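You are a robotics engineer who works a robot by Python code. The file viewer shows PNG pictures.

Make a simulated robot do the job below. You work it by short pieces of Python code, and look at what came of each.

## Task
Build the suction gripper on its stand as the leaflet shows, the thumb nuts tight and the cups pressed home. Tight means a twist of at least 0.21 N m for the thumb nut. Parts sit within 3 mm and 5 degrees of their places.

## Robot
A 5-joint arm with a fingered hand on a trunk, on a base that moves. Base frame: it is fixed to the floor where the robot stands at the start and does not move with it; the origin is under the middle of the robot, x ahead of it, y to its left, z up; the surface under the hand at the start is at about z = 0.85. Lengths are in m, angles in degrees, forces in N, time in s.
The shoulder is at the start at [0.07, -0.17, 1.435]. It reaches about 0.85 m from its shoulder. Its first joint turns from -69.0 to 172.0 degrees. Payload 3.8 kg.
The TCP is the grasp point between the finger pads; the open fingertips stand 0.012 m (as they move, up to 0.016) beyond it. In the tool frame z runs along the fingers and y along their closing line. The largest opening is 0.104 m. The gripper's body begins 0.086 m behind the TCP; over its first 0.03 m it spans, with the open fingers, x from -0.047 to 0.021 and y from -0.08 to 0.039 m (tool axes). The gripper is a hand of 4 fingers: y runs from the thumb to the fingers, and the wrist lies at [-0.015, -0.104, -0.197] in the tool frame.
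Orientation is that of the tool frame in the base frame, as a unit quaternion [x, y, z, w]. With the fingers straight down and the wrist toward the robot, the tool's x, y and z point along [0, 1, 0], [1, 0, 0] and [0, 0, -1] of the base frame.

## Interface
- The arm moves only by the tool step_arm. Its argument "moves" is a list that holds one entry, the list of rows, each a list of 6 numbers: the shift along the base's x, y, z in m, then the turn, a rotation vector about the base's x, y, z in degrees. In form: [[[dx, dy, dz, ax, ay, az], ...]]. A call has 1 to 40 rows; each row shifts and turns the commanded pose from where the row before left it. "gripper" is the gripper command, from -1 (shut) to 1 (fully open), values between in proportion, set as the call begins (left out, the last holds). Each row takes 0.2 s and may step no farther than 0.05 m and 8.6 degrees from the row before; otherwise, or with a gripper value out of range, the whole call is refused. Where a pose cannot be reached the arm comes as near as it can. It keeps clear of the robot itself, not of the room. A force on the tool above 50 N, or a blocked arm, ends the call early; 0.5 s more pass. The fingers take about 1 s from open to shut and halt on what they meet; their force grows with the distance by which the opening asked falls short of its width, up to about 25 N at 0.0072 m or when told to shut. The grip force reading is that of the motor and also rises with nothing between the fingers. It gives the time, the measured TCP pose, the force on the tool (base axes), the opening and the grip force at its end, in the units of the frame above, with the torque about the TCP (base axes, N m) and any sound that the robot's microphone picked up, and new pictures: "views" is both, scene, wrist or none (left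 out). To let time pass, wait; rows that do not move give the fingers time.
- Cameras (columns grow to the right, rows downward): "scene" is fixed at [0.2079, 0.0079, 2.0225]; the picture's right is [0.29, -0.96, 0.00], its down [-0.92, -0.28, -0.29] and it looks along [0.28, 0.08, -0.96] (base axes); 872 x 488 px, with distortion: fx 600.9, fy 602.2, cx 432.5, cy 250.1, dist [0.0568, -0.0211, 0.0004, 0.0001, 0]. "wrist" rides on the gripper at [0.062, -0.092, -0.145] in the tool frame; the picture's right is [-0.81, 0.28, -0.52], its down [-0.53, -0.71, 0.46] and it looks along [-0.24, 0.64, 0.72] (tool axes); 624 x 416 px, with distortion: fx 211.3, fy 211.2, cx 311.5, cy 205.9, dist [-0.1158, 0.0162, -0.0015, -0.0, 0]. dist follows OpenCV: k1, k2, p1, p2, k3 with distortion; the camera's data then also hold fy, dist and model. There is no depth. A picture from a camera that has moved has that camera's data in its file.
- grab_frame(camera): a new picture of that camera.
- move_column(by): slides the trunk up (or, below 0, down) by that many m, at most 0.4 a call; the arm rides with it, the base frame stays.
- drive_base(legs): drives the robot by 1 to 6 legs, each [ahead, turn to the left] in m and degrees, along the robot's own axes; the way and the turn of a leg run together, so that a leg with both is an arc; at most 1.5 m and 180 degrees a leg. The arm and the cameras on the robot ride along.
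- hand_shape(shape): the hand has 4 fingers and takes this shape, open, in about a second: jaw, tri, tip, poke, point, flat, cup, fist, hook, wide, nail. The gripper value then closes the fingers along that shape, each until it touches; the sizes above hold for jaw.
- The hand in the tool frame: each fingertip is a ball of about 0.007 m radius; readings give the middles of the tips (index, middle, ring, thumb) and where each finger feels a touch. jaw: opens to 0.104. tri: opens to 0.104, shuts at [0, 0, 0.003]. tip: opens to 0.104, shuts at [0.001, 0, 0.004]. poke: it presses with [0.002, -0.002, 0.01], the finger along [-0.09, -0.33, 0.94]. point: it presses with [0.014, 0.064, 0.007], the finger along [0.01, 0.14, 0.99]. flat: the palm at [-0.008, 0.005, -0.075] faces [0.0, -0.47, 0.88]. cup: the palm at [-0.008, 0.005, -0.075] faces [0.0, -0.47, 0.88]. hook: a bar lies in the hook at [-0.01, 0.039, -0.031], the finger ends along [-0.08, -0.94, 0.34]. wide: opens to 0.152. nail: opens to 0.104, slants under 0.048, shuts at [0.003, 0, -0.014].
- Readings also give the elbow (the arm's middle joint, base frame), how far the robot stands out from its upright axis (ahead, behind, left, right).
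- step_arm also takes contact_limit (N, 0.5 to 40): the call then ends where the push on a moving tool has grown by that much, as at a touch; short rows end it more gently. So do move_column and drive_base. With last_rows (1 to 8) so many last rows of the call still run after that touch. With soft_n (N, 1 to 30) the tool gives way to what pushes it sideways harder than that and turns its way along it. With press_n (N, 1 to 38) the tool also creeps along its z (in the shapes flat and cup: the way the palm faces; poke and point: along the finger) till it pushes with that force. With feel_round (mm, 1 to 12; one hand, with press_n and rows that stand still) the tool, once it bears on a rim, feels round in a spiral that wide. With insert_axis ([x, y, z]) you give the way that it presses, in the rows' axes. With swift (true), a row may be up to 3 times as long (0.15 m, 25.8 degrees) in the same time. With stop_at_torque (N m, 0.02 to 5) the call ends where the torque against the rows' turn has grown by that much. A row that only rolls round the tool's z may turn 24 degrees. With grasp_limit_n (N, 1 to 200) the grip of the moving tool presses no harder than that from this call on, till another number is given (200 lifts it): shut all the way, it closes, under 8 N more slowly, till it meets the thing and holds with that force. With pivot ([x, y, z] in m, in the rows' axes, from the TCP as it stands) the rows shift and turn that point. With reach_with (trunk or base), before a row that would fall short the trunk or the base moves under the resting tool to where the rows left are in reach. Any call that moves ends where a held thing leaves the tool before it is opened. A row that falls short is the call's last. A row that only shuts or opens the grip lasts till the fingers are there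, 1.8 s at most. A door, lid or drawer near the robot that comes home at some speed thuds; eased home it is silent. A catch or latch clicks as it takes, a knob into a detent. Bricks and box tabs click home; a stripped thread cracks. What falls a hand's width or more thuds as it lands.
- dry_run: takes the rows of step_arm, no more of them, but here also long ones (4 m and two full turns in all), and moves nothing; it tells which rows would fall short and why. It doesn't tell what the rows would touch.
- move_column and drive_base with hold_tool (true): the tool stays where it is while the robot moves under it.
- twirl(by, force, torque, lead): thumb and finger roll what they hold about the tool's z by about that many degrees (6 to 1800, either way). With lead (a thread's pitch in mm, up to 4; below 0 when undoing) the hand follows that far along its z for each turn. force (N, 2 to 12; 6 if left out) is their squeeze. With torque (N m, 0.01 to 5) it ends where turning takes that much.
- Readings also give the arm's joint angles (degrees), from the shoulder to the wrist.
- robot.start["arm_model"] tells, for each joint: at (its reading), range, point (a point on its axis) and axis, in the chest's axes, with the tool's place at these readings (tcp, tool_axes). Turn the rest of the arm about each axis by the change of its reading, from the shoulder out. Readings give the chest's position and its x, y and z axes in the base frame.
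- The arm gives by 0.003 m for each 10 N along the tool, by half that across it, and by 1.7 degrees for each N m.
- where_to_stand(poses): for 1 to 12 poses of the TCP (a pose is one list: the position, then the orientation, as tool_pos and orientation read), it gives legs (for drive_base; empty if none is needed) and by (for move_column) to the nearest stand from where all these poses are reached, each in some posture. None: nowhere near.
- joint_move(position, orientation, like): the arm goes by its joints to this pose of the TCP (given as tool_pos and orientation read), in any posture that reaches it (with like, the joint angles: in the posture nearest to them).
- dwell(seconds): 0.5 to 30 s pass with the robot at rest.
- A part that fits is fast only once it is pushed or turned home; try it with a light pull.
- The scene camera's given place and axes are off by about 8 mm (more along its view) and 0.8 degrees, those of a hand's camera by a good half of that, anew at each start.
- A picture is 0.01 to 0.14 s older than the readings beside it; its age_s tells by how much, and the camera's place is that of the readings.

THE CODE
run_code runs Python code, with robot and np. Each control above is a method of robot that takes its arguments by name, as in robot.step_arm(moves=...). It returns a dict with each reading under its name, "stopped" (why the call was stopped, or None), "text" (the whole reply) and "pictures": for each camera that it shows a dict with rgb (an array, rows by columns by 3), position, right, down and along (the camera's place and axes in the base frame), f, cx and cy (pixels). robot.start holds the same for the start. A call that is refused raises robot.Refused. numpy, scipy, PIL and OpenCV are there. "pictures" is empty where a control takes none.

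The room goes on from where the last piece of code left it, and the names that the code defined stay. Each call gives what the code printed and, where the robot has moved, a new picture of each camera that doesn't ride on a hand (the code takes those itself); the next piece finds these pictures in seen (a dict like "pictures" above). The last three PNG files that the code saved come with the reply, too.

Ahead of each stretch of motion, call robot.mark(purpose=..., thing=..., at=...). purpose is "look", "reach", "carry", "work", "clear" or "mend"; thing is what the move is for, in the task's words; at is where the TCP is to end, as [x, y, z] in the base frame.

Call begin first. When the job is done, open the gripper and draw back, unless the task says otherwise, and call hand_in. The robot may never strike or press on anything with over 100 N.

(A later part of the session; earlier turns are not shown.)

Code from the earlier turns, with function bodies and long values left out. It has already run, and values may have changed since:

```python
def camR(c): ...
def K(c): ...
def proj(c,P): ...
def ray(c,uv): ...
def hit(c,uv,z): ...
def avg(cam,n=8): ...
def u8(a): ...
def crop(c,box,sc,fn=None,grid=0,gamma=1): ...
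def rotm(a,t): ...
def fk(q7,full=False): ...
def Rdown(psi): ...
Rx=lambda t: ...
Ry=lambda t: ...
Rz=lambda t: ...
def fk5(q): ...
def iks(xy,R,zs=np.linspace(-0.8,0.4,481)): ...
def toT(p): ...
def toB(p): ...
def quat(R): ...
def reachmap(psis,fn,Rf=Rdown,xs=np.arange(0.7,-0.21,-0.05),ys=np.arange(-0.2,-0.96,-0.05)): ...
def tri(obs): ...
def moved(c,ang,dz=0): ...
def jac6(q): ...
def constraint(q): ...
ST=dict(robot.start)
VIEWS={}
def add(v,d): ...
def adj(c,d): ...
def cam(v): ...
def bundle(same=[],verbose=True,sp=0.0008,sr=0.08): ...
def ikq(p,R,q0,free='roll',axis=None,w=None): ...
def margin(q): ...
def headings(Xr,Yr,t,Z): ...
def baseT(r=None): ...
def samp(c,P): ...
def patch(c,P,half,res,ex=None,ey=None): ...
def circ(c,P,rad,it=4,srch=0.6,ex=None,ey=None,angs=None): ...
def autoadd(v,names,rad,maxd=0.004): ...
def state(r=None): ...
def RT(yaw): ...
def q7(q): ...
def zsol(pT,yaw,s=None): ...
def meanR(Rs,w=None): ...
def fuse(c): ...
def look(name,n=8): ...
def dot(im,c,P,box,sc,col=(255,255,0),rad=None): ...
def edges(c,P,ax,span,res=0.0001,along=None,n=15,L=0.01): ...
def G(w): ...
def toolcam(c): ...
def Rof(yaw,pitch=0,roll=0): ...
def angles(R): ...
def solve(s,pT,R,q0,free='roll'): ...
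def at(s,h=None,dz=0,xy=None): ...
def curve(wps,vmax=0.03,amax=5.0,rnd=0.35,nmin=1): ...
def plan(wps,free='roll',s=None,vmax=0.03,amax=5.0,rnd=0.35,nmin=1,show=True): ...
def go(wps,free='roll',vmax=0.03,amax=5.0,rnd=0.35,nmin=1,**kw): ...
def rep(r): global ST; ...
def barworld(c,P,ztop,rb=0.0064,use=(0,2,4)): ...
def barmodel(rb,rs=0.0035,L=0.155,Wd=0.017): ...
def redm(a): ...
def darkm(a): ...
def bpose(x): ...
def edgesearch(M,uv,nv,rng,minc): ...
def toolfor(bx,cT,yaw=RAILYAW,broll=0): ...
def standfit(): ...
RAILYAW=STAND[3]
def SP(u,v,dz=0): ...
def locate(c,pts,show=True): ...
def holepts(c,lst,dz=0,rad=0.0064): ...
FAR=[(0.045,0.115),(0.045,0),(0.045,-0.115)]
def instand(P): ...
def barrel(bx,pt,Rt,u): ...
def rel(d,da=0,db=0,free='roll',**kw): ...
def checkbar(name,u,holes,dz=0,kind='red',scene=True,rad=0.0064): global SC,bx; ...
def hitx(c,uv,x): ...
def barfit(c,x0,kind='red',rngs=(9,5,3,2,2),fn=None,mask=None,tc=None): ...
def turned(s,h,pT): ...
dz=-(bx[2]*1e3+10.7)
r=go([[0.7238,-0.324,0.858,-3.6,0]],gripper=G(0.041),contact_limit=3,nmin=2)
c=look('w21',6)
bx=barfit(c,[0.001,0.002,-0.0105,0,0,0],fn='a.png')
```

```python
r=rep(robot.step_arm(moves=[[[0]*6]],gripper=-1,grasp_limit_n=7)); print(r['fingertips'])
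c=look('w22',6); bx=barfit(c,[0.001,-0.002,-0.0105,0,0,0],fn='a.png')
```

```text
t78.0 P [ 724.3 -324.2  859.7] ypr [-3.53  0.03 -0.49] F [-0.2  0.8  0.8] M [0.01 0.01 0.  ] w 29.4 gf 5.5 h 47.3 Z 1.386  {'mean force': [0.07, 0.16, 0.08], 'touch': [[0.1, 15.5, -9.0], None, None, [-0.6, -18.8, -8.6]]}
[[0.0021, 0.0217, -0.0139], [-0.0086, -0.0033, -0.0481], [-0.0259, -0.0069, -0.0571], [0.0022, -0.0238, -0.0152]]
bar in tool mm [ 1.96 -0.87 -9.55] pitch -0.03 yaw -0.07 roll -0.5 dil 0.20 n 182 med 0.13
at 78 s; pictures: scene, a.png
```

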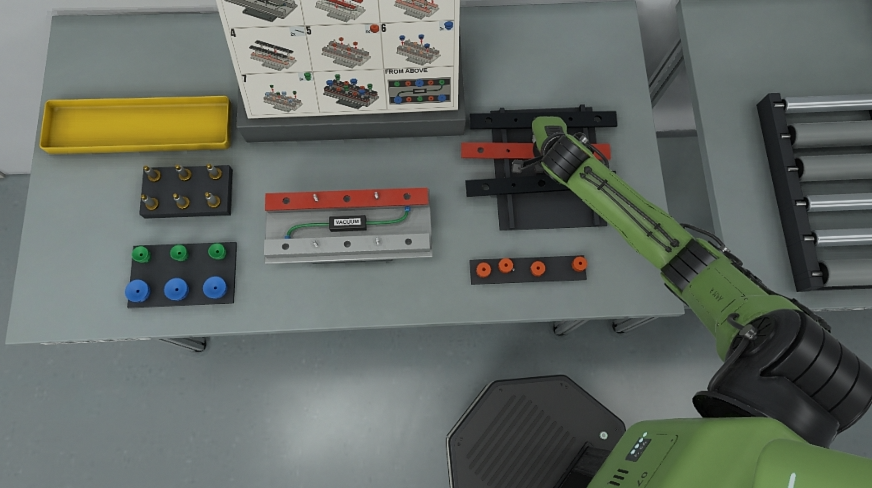

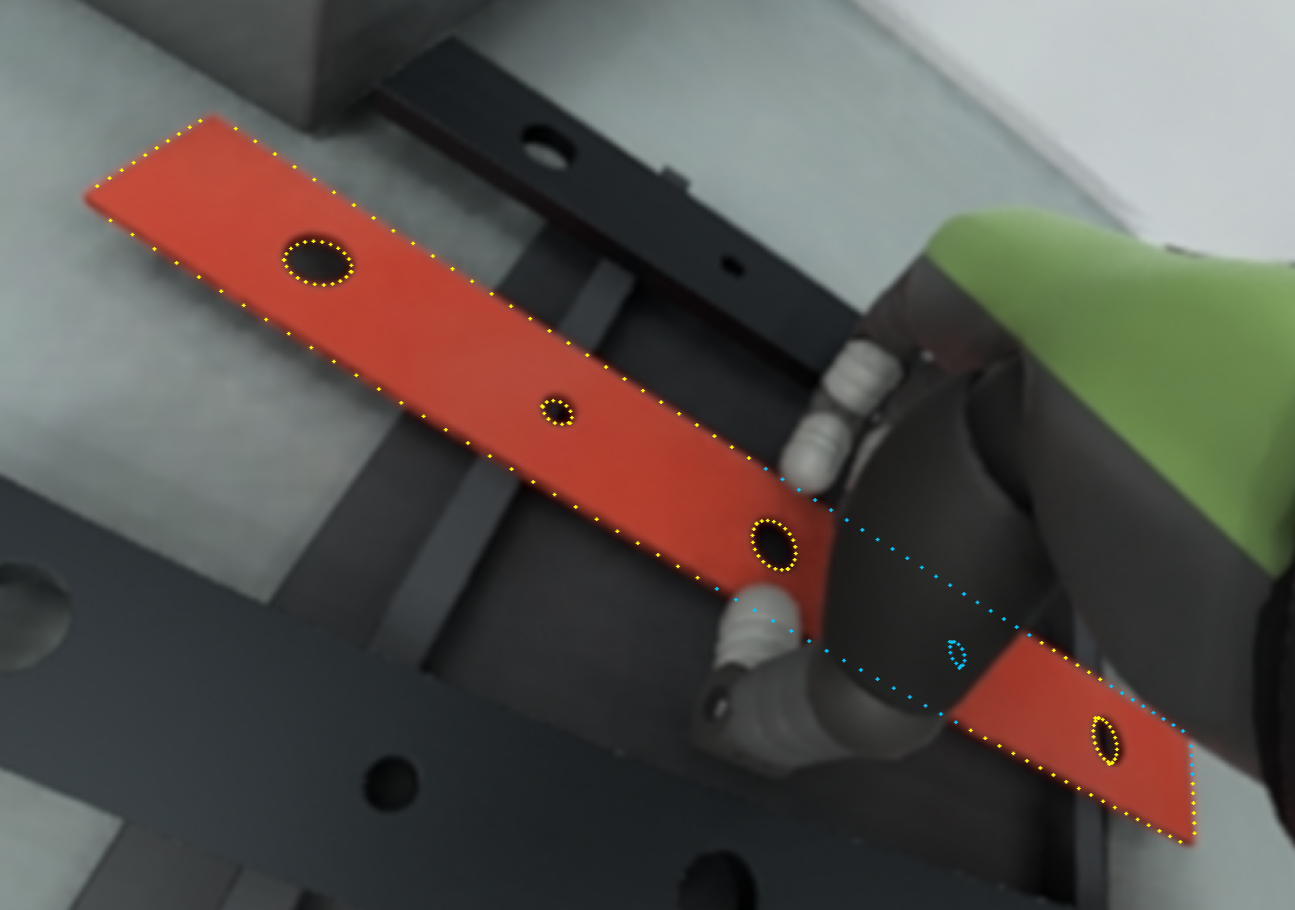

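```python
r=rep(robot.step_arm(moves=[[[0,0,0,0,0,0],[0,0,-0.0022,0,0,0],[0]*6]],gripper=G(0.0375)))
r=rep(robot.step_arm(moves=[[[0]*6]],gripper=-1,grasp_limit_n=7)); print(r['fingertips'])
c=look('w22',6); bx=barfit(c,[0.001,-0.002,-0.0115,0,0,0],fn='a.png')
```

```text
t79.4 P [ 724.3 -323.8  856.2] ypr [-3.48  0.12 -0.45] F [-0.7 -0.2  0. ] M [ 0.    0.   -0.02] w 37.6 gf 0.1 h 47.3 Z 1.385  
t80.5 P [ 724.4 -323.9  858. ] ypr [-3.48  0.12 -0.45] F [-0.5 -0.3  2. ] M [-0.    0.02 -0.01] w 28.9 gf 5.2 h 47.2 Z 1.386  {'mean force': [0.18, -0.14, 0.66], 'touch': [[1.4, 15.7, -11.4], None, None, [1.6, -18.2, -12.0]]}
[[0.0025, 0.0203, -0.0144], [-0.0093, -0.0027, -0.0519], [-0.0244, -0.0071, -0.0604], [0.0024, -0.0235, -0.0149]]
bar in tool mm [  1.83  -0.57 -11.34] pitch -0.10 yaw -0.09 roll -0.7 dil 0.15 n 180 med 0.13
at 81 s; pictures: scene, a.png
```

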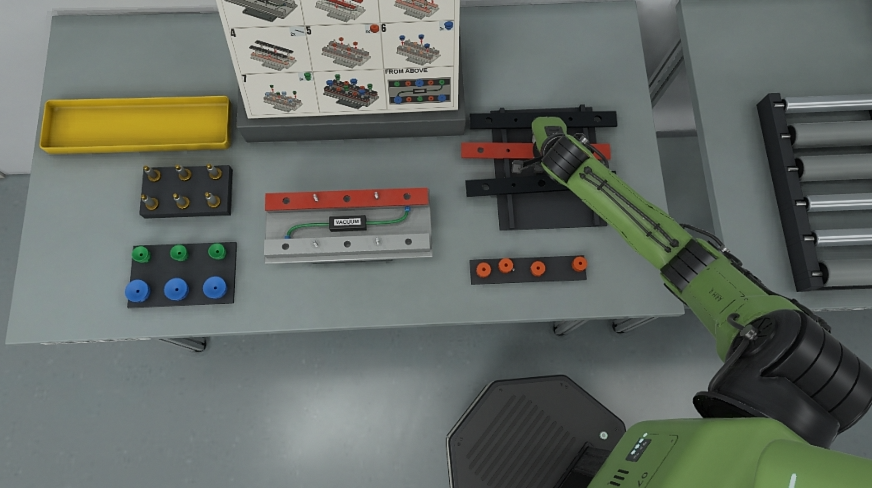

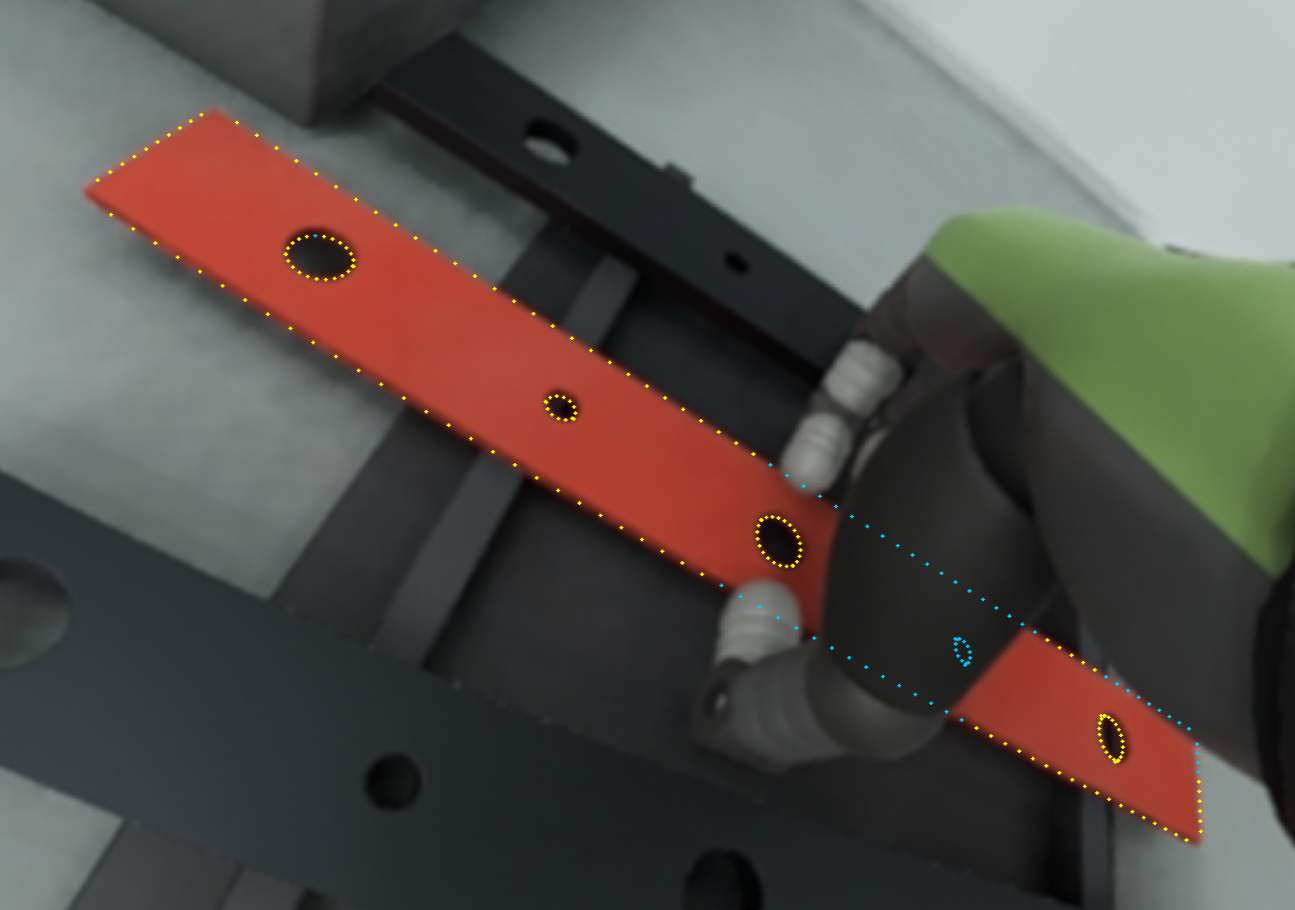

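```python
robot.mark(purpose='carry',thing='second red bar',at=toB([0.522,0.064,0.925]).tolist())
r=go([[0.722,-0.324,0.882,-3.3,0]],vmax=0.008); print(r['fingertips'])
c=look('w23',6); bx=barfit(c,bx,fn='a.png')
pT,ypr=toolfor(bx,SP(-0.045,0,0.033),RAILYAW); print(pT,np.round(ypr,2)); s=state()
for h in(90,92,94,96):
    q,a=solve(at(s,h),pT,Rof(ypr[0],ypr[1],0),[5,38,90,-95,88]); print(h,q.round(0),'roll %.1f'%a)
```

```text
plan 6 rows, end ypr [-3.3   0.   -1.94] q [  7.  31.  83. -65.  54.] margin 50 max step 0.006 0.3
t82.7 P [ 722.7 -323.4  880.9] ypr [-3.56 -0.15 -1.6 ] F [ 0.5  0.5 -0.5] M [ 0.01 -0.   -0.01] w 27.7 gf 5.5 h 47.3 Z 1.385  {'touch': [[0.7, 17.2, -10.4], None, None, [2.8, -17.2, -9.3]]}
[[0.0025, 0.0203, -0.0144], [-0.0092, -0.004, -0.0557], [-0.0244, -0.0056, -0.0623], [0.0024, -0.0235, -0.0149]]
bar in tool mm [  1.75  -0.25 -10.68] pitch 0.03 yaw 0.03 roll -1.9 dil 0.02 n 181 med 0.15
[0.5206 0.0638 0.9538] [-0.37 -0.03  1.85]
90 [  11.   35.   93. -102.   84.] roll 2.7
92 [   8.   37.   94. -102.   87.] roll 0.4
94 [   5.   39.   95. -102.   90.] roll -1.9
96 [   2.   41.   96. -102.   93.] roll -4.3
at 83 s; pictures: scene, a.png
```

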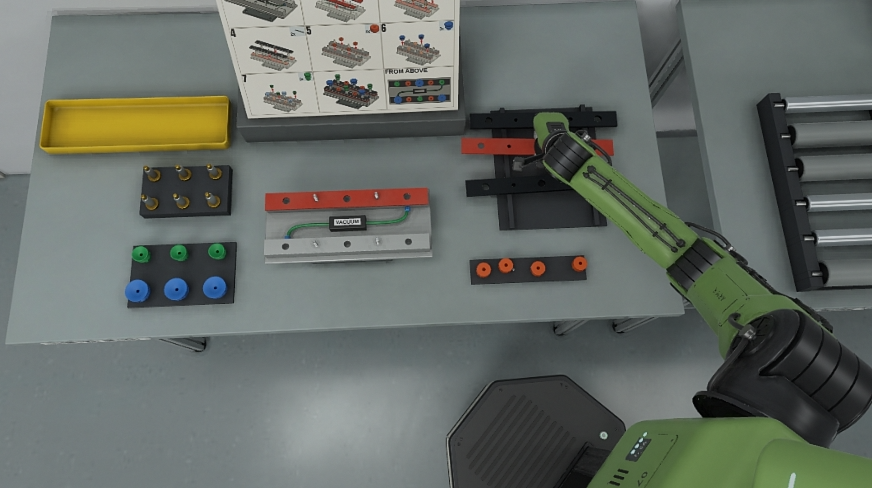

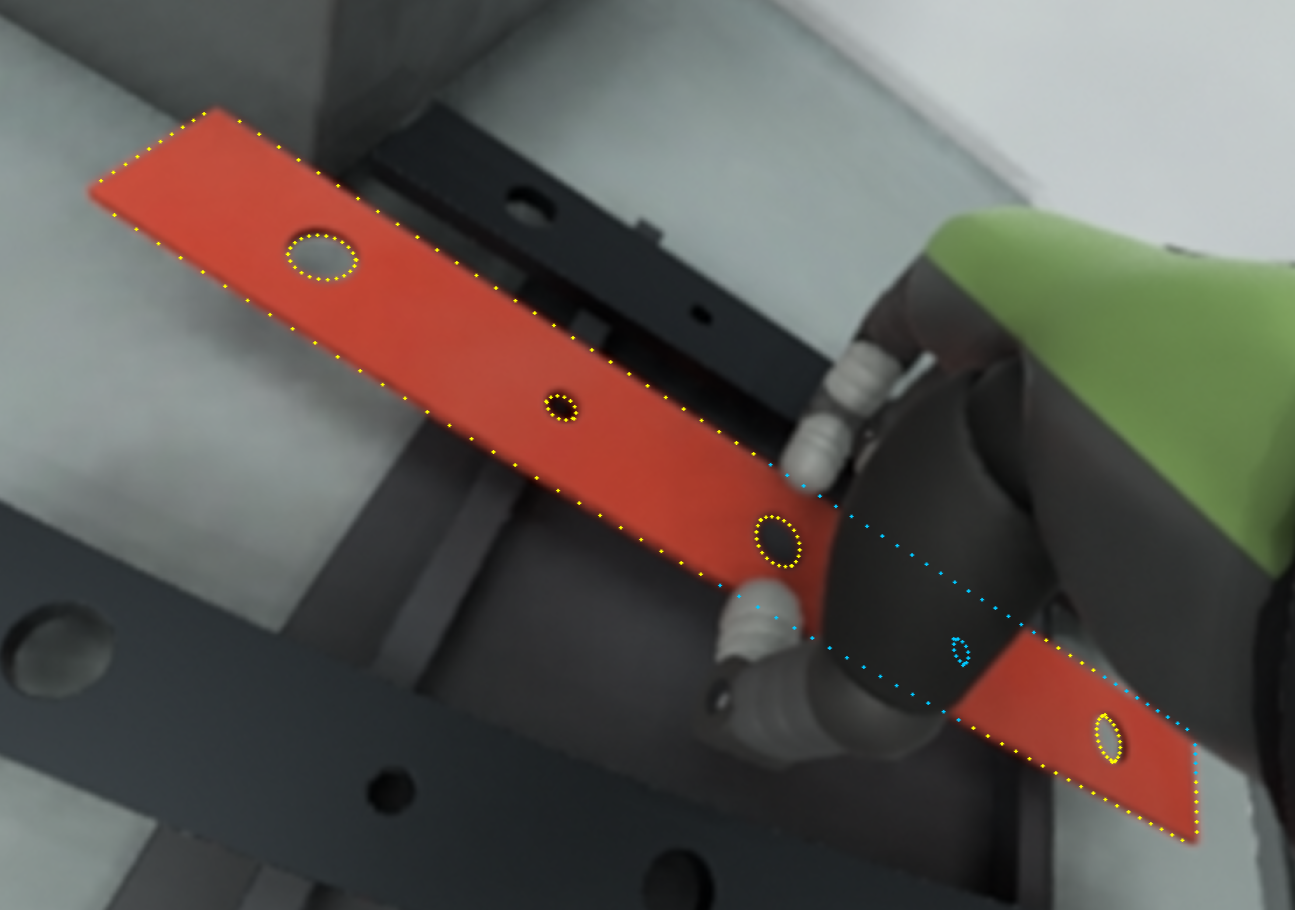

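```python
r=go([[0.715,-0.326,0.92,-4,0],[0.675,-0.335,0.98,-16,0]],vmax=0.025)
r=rep(robot.drive_base(legs=[[0,91-state()['h']]]))
c=look('w24',6); bx=barfit(c,bx)
pT,ypr=toolfor(bx,SP(-0.045,0,0.038),RAILYAW)
r=go([list(pT)+[ypr[0],ypr[1]]],vmax=0.025)
crop(look('tmp',4),(0,0,470,416),2.5,'b.png',50)
checkbar('w25',-0.045,FAR[:2],0.003)
```

```text
plan 7 rows, end ypr [-16.    0.   -1.7] q [  4.  35. 107. -94.  66.] margin 21 max step 0.021 3.5
t84.5 P [ 675.7 -335.3  979.8] ypr [-15.84   0.25  -1.94] F [-0.3 -0.6 -0.6] M [-0.   -0.01  0.  ] w 27.7 gf 5.2 h 47.3 Z 1.385  {'touch': [[1.5, 16.6, -10.5], None, None, [3.1, -17.3, -9.5]]}
t87.0 P [470.3  81.7 979.4] ypr [27.8   0.07 -1.93] F [-0.4  0.7 -0.7] M [-0.02 -0.    0.01] w 27.8 gf 5.3 h 90.9 Z 1.385  {'touch': [[1.8, 16.6, -9.6], None, None, [1.8, -17.2, -9.5]]}
bar in tool mm [  2.15  -0.48 -11.15] pitch -4.68 yaw 0.09 roll -1.2 dil -0.36 n 155 med 0.16
plan 8 rows, end ypr [-0.4   4.68  0.07] q [  6.  37.  97. -99.  90.] margin 16 max step 0.009 4.5
t89.1 P [521.6  65.1 958.6] ypr [-0.62  4.49  0.11] F [ 0.4  0.4 -1. ] M [-0.02 -0.02 -0.01] w 27.8 gf 5.7 h 90.8 Z 1.385  {'touch': [[1.1, 16.8, -9.8], None, None, [1.6, -17.1, -9.9]]}
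bar in tool mm [  2.    -0.18 -10.46] pitch -5.45 yaw -0.08 roll -1.0 dil -0.12 n 160 med 0.13
locate: shift [ 0.13  0.03 -0.28] rot [ 0.02  0.   -0.02] res px [ 0.05 -0.06 -0.06  0.07]
   hole 0 [ 0.9   0.31 35.66]
   hole 1 [ 0.77  0.31 36.63]
   hole 2 [ 0.64  0.32 37.6 ]
   hole 3 [ 0.5   0.33 38.56]
   hole 4 [ 0.37  0.34 39.53]
scene hole 0 [ 1.14  0.01 35.66] 12.6 0.11
scene hole 4 [ 0.42 -0.03 39.53] 12.3 0.09
at 89 s; pictures: scene, b.png, a.png
```

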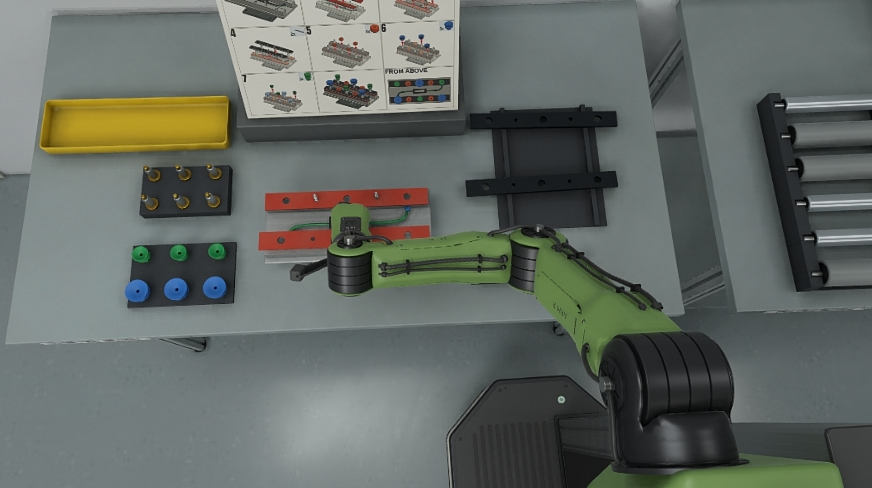

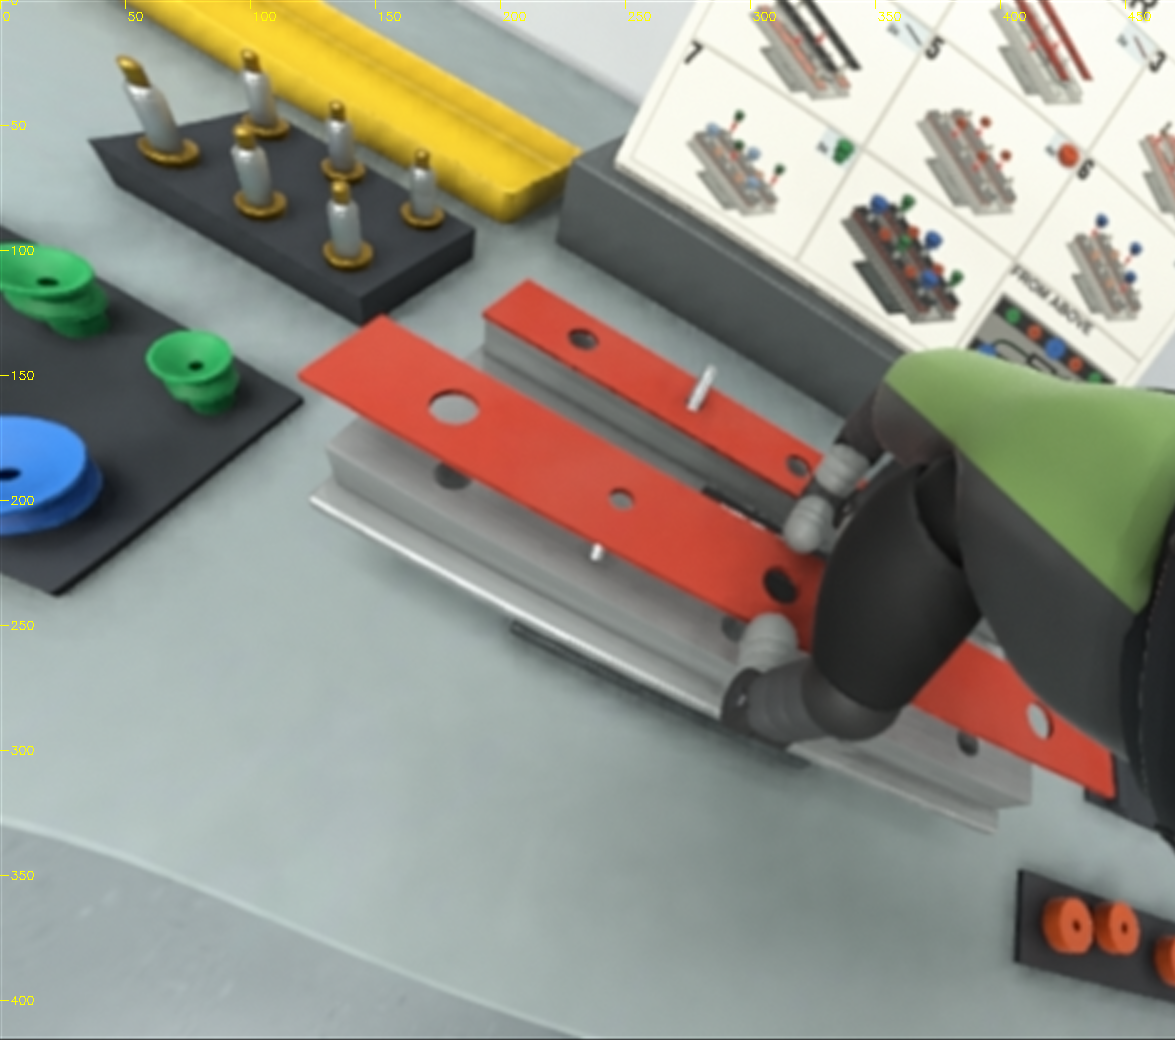

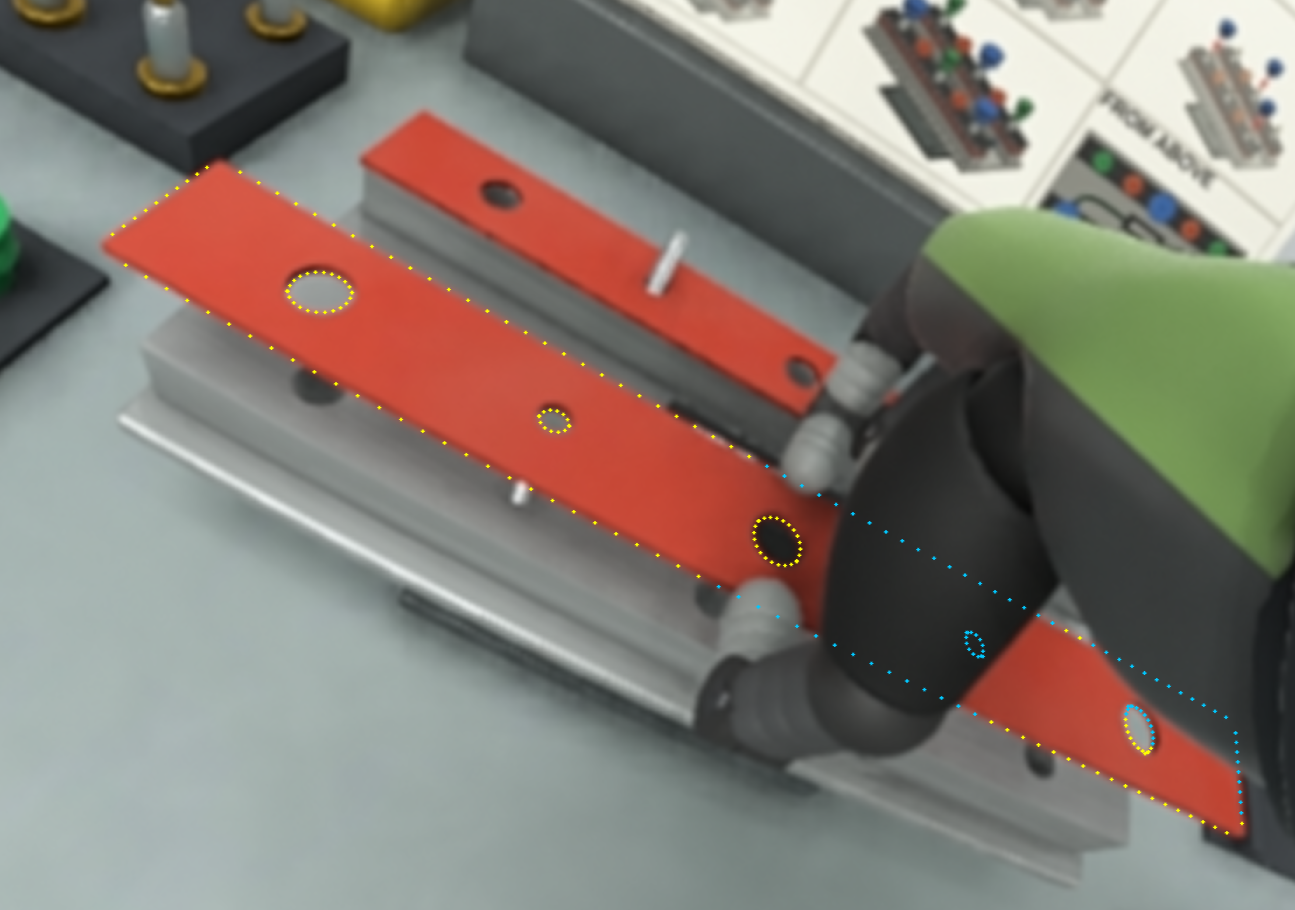

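```python
r=rel([-0.7,-0.15,-4.5],0.15,1.05,nmin=2)
checkbar('w26',-0.045,FAR[:2],0.003)
```

```text
plan 2 rows, end ypr [-0.48  5.57  0.15] q [  5.  37.  97. -98.  91.] margin 16 max step 0.002 0.5
t90.0 P [522.  64. 954.] ypr [-0.58  5.49  0.14] F [-0.2  0.3 -1.3] M [0.02 0.05 0.01] w 27.8 gf 4.6 h 90.8 Z 1.385  {'touch': [[0.7, 17.9, -9.6], None, None, [1.8, -16.7, -9.6]]}
bar in tool mm [  1.98  -0.16 -10.45] pitch -5.57 yaw -0.09 roll -0.8 dil -0.10 n 158 med 0.11
locate: shift [-0.41  0.5  -0.37] rot [ 0.03  0.01 -0.01] res px [ 0.02 -0.06 -0.04  0.07]
   hole 0 [ 0.51 -0.11 32.51]
   hole 1 [ 0.43 -0.11 32.58]
   hole 2 [ 0.36 -0.11 32.65]
   hole 3 [ 0.28 -0.11 32.73]
   hole 4 [ 0.21 -0.11 32.8 ]
scene hole 0 [ 0.05 -0.41 32.51] 12.5 0.13
scene hole 4 [-0.84 -0.62 32.8 ] 12.8 0.16
at 90 s; pictures: scene, a.png
```

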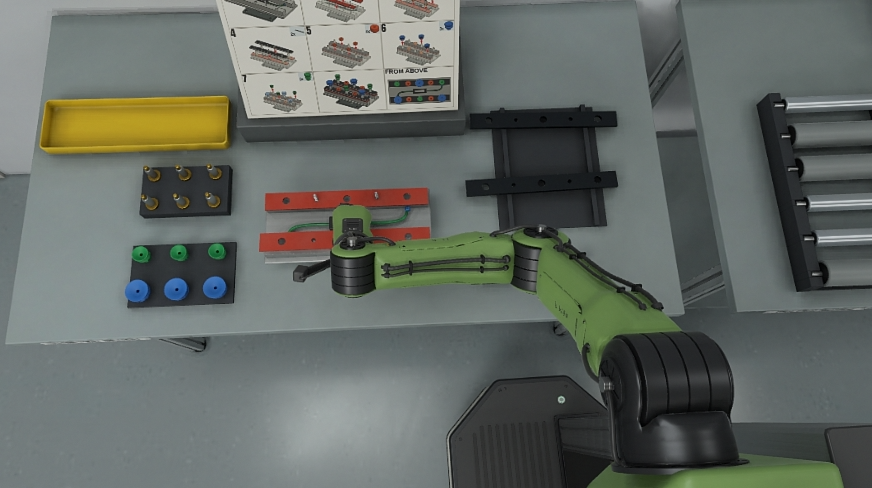

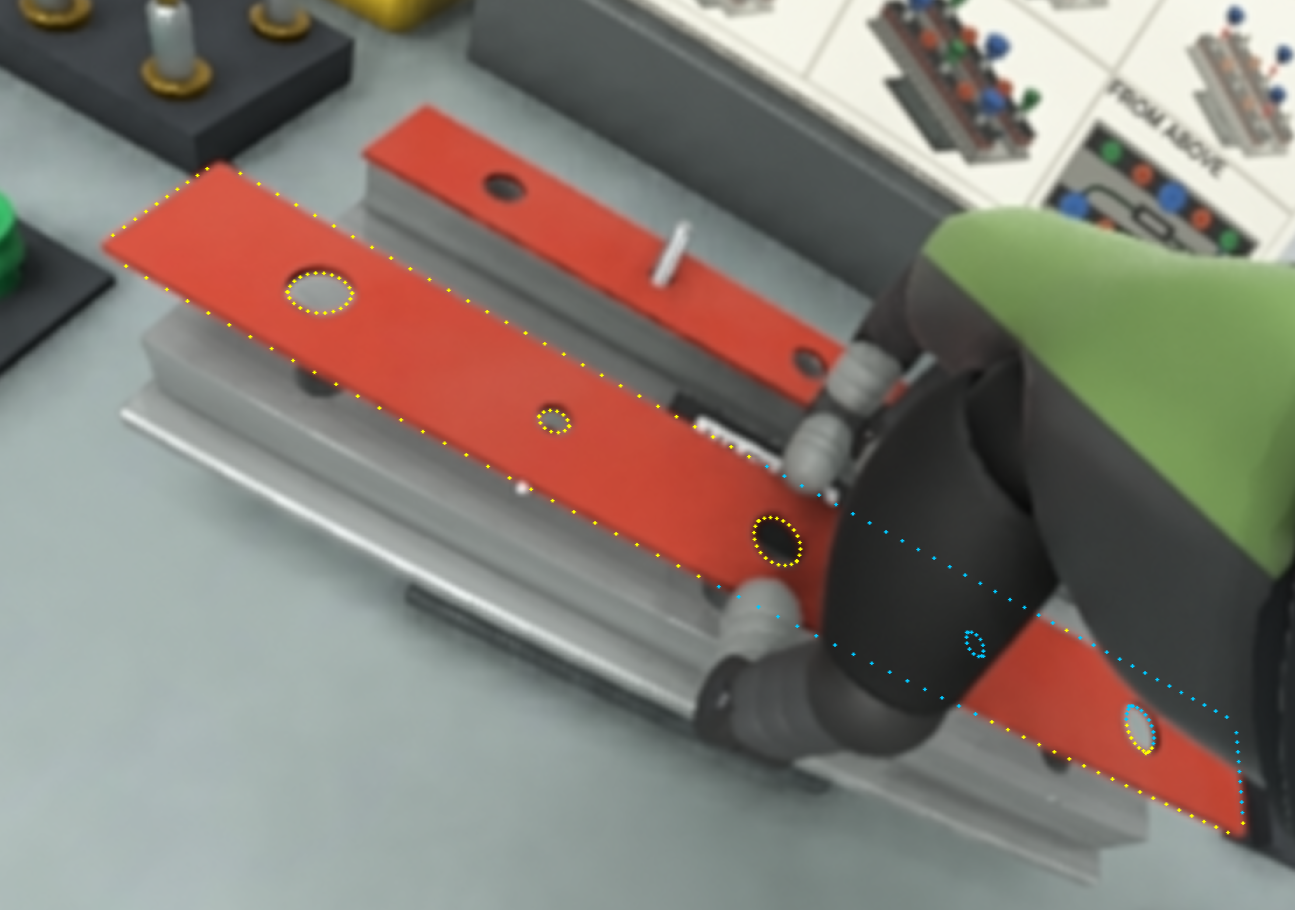

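```python
b0=bx.copy()
r=rep(robot.move_column(by=-0.010,contact_limit=2.5))
checkbar('w27',-0.045,FAR[:1],0.003,scene=False)
if not r['stopped'] and abs(bx[3]-b0[3])<0.8 and abs(bx[2]-b0[2])<0.001:
    r=rep(robot.move_column(by=-0.0185,contact_limit=2.5))
    checkbar('w28',-0.045,FAR[:1],0.003,scene=False)
```

```text
t91.2 P [520.7  65.2 944.5] ypr [-0.62  5.57  0.17] F [ 0.3  0.1 -0.9] M [-0.    0.02 -0.01] w 27.8 gf 4.7 h 90.8 Z 1.376  {'touch': [[1.2, 17.1, -10.2], None, None, [2.0, -16.3, -9.8]]}
bar in tool mm [  2.03  -0.18 -10.39] pitch -5.78 yaw -0.05 roll -0.3 dil -0.01 n 154 med 0.14
locate: shift [-0.34 -0.88 -0.65] rot [-0.01  0.01 -0.01] res px [0.01 0.02]
   hole 0 [-0.5  -0.64 22.42]
   hole 1 [-0.62 -0.64 22.64]
   hole 2 [-0.73 -0.64 22.87]
   hole 3 [-0.84 -0.64 23.09]
   hole 4 [-0.95 -0.64 23.31]
t93.2 P [521.2  64.2 925.5] ypr [-0.62  5.52  0.14] F [ 0.5  1.7 -1.1] M [-0.   -0.01  0.01] w 27.8 gf 5.2 h 90.8 Z 1.357  {'touch': [[1.2, 17.0, -10.2], None, None, [1.9, -16.9, -9.2]]}
bar in tool mm [  2.09  -0.26 -10.69] pitch -6.09 yaw 0.05 roll -0.7 dil -0.07 n 152 med 0.13
locate: shift [-0.36  0.21 -0.37] rot [0.   0.01 0.  ] res px [-0.01  0.01]
   hole 0 [ 0.01 -0.41  3.54]
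   hole 1 [-0.24 -0.41  4.12]
   hole 2 [-0.49 -0.4   4.71]
   hole 3 [-0.74 -0.4   5.3 ]
   hole 4 [-0.99 -0.4   5.88]
at 93 s; pictures: scene, a.png
```

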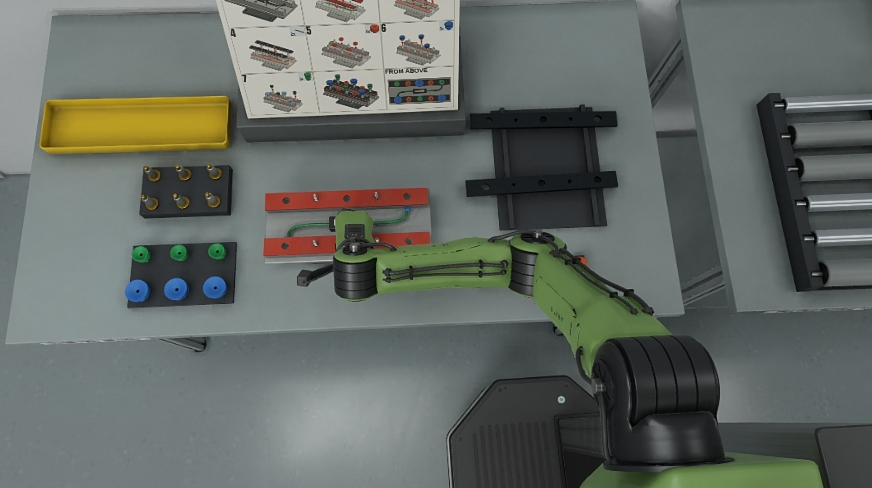

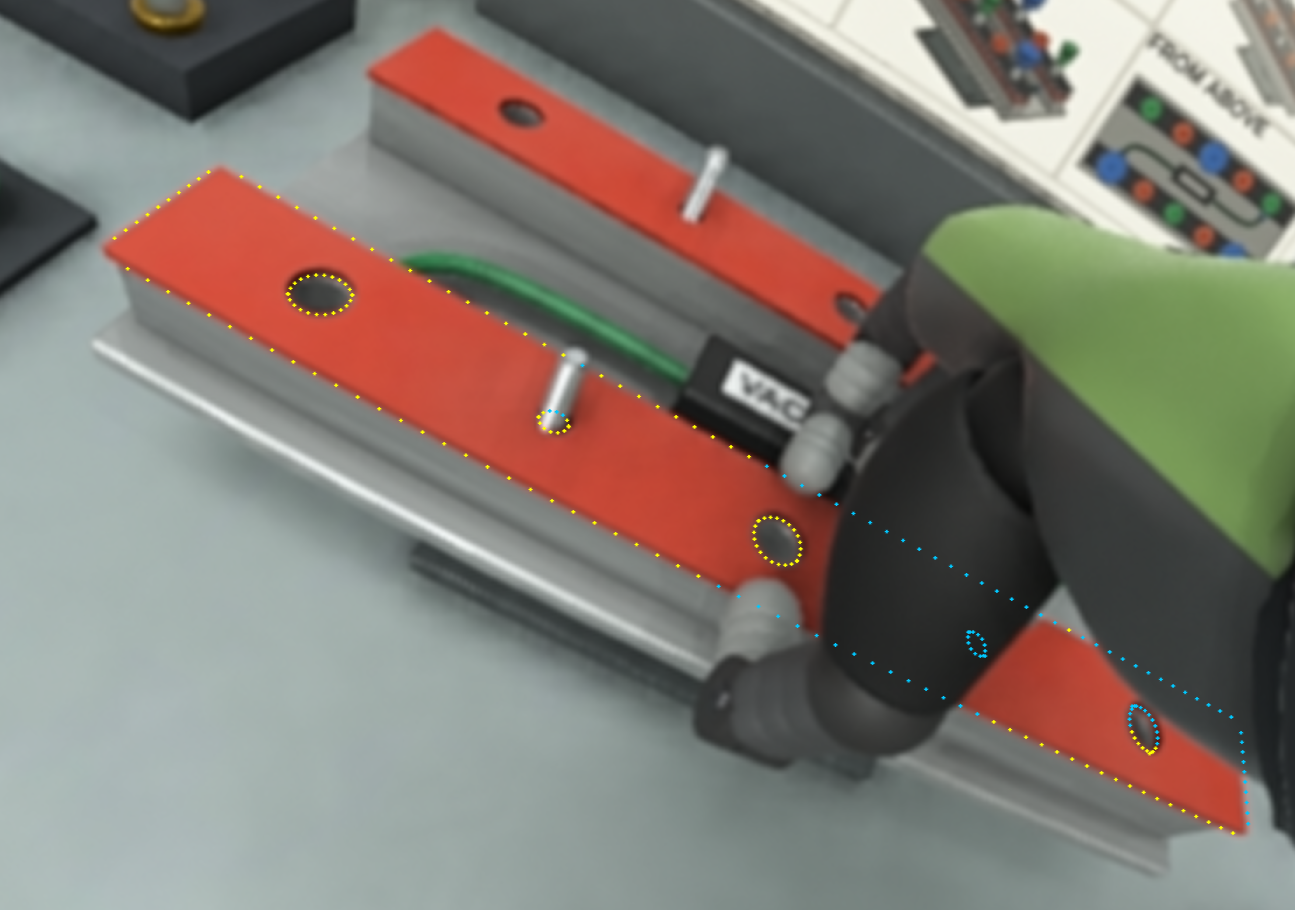

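```python
robot.mark(purpose='clear',thing='second red bar',at=toB([0.52,0.064,0.98]).tolist())
r=rep(robot.step_arm(moves=[[[0]*6]],gripper=G(0.046)))
checkbar('w29',-0.045,FAR[:1],0.003,scene=False)
crop(VIEWS['w25'],(20,10,200,140),8,'a.png',10)
crop(VIEWS['w14'],(10,20,150,150),8,'b.png',10)
crop(VIEWS['w25'],(0,85,130,245),7,'c.png',10)
```

```text
t94.7 P [521.1  64.4 925.5] ypr [-0.55  5.61  0.17] F [-0.4 -0.5 -0.3] M [ 0.01  0.01 -0.01] w 44.2 gf 0.0 h 90.8 Z 1.357  {'mean force': [0.16, 0.05, -0.16]}
bar in tool mm [ 1.81 -0.28 -9.49] pitch -5.63 yaw -0.35 roll -2.0 dil -0.12 n 158 med 0.16
locate: shift [-0.41  0.04 -0.48] rot [-0.    0.01  0.  ] res px [-0.01  0.01]
   hole 0 [-1.02 -0.61  3.24]
   hole 1 [-0.82 -0.6   3.3 ]
   hole 2 [-0.63 -0.6   3.36]
   hole 3 [-0.43 -0.6   3.43]
   hole 4 [-0.23 -0.6   3.49]
at 95 s; pictures: scene, a.png, b.png, c.png
```

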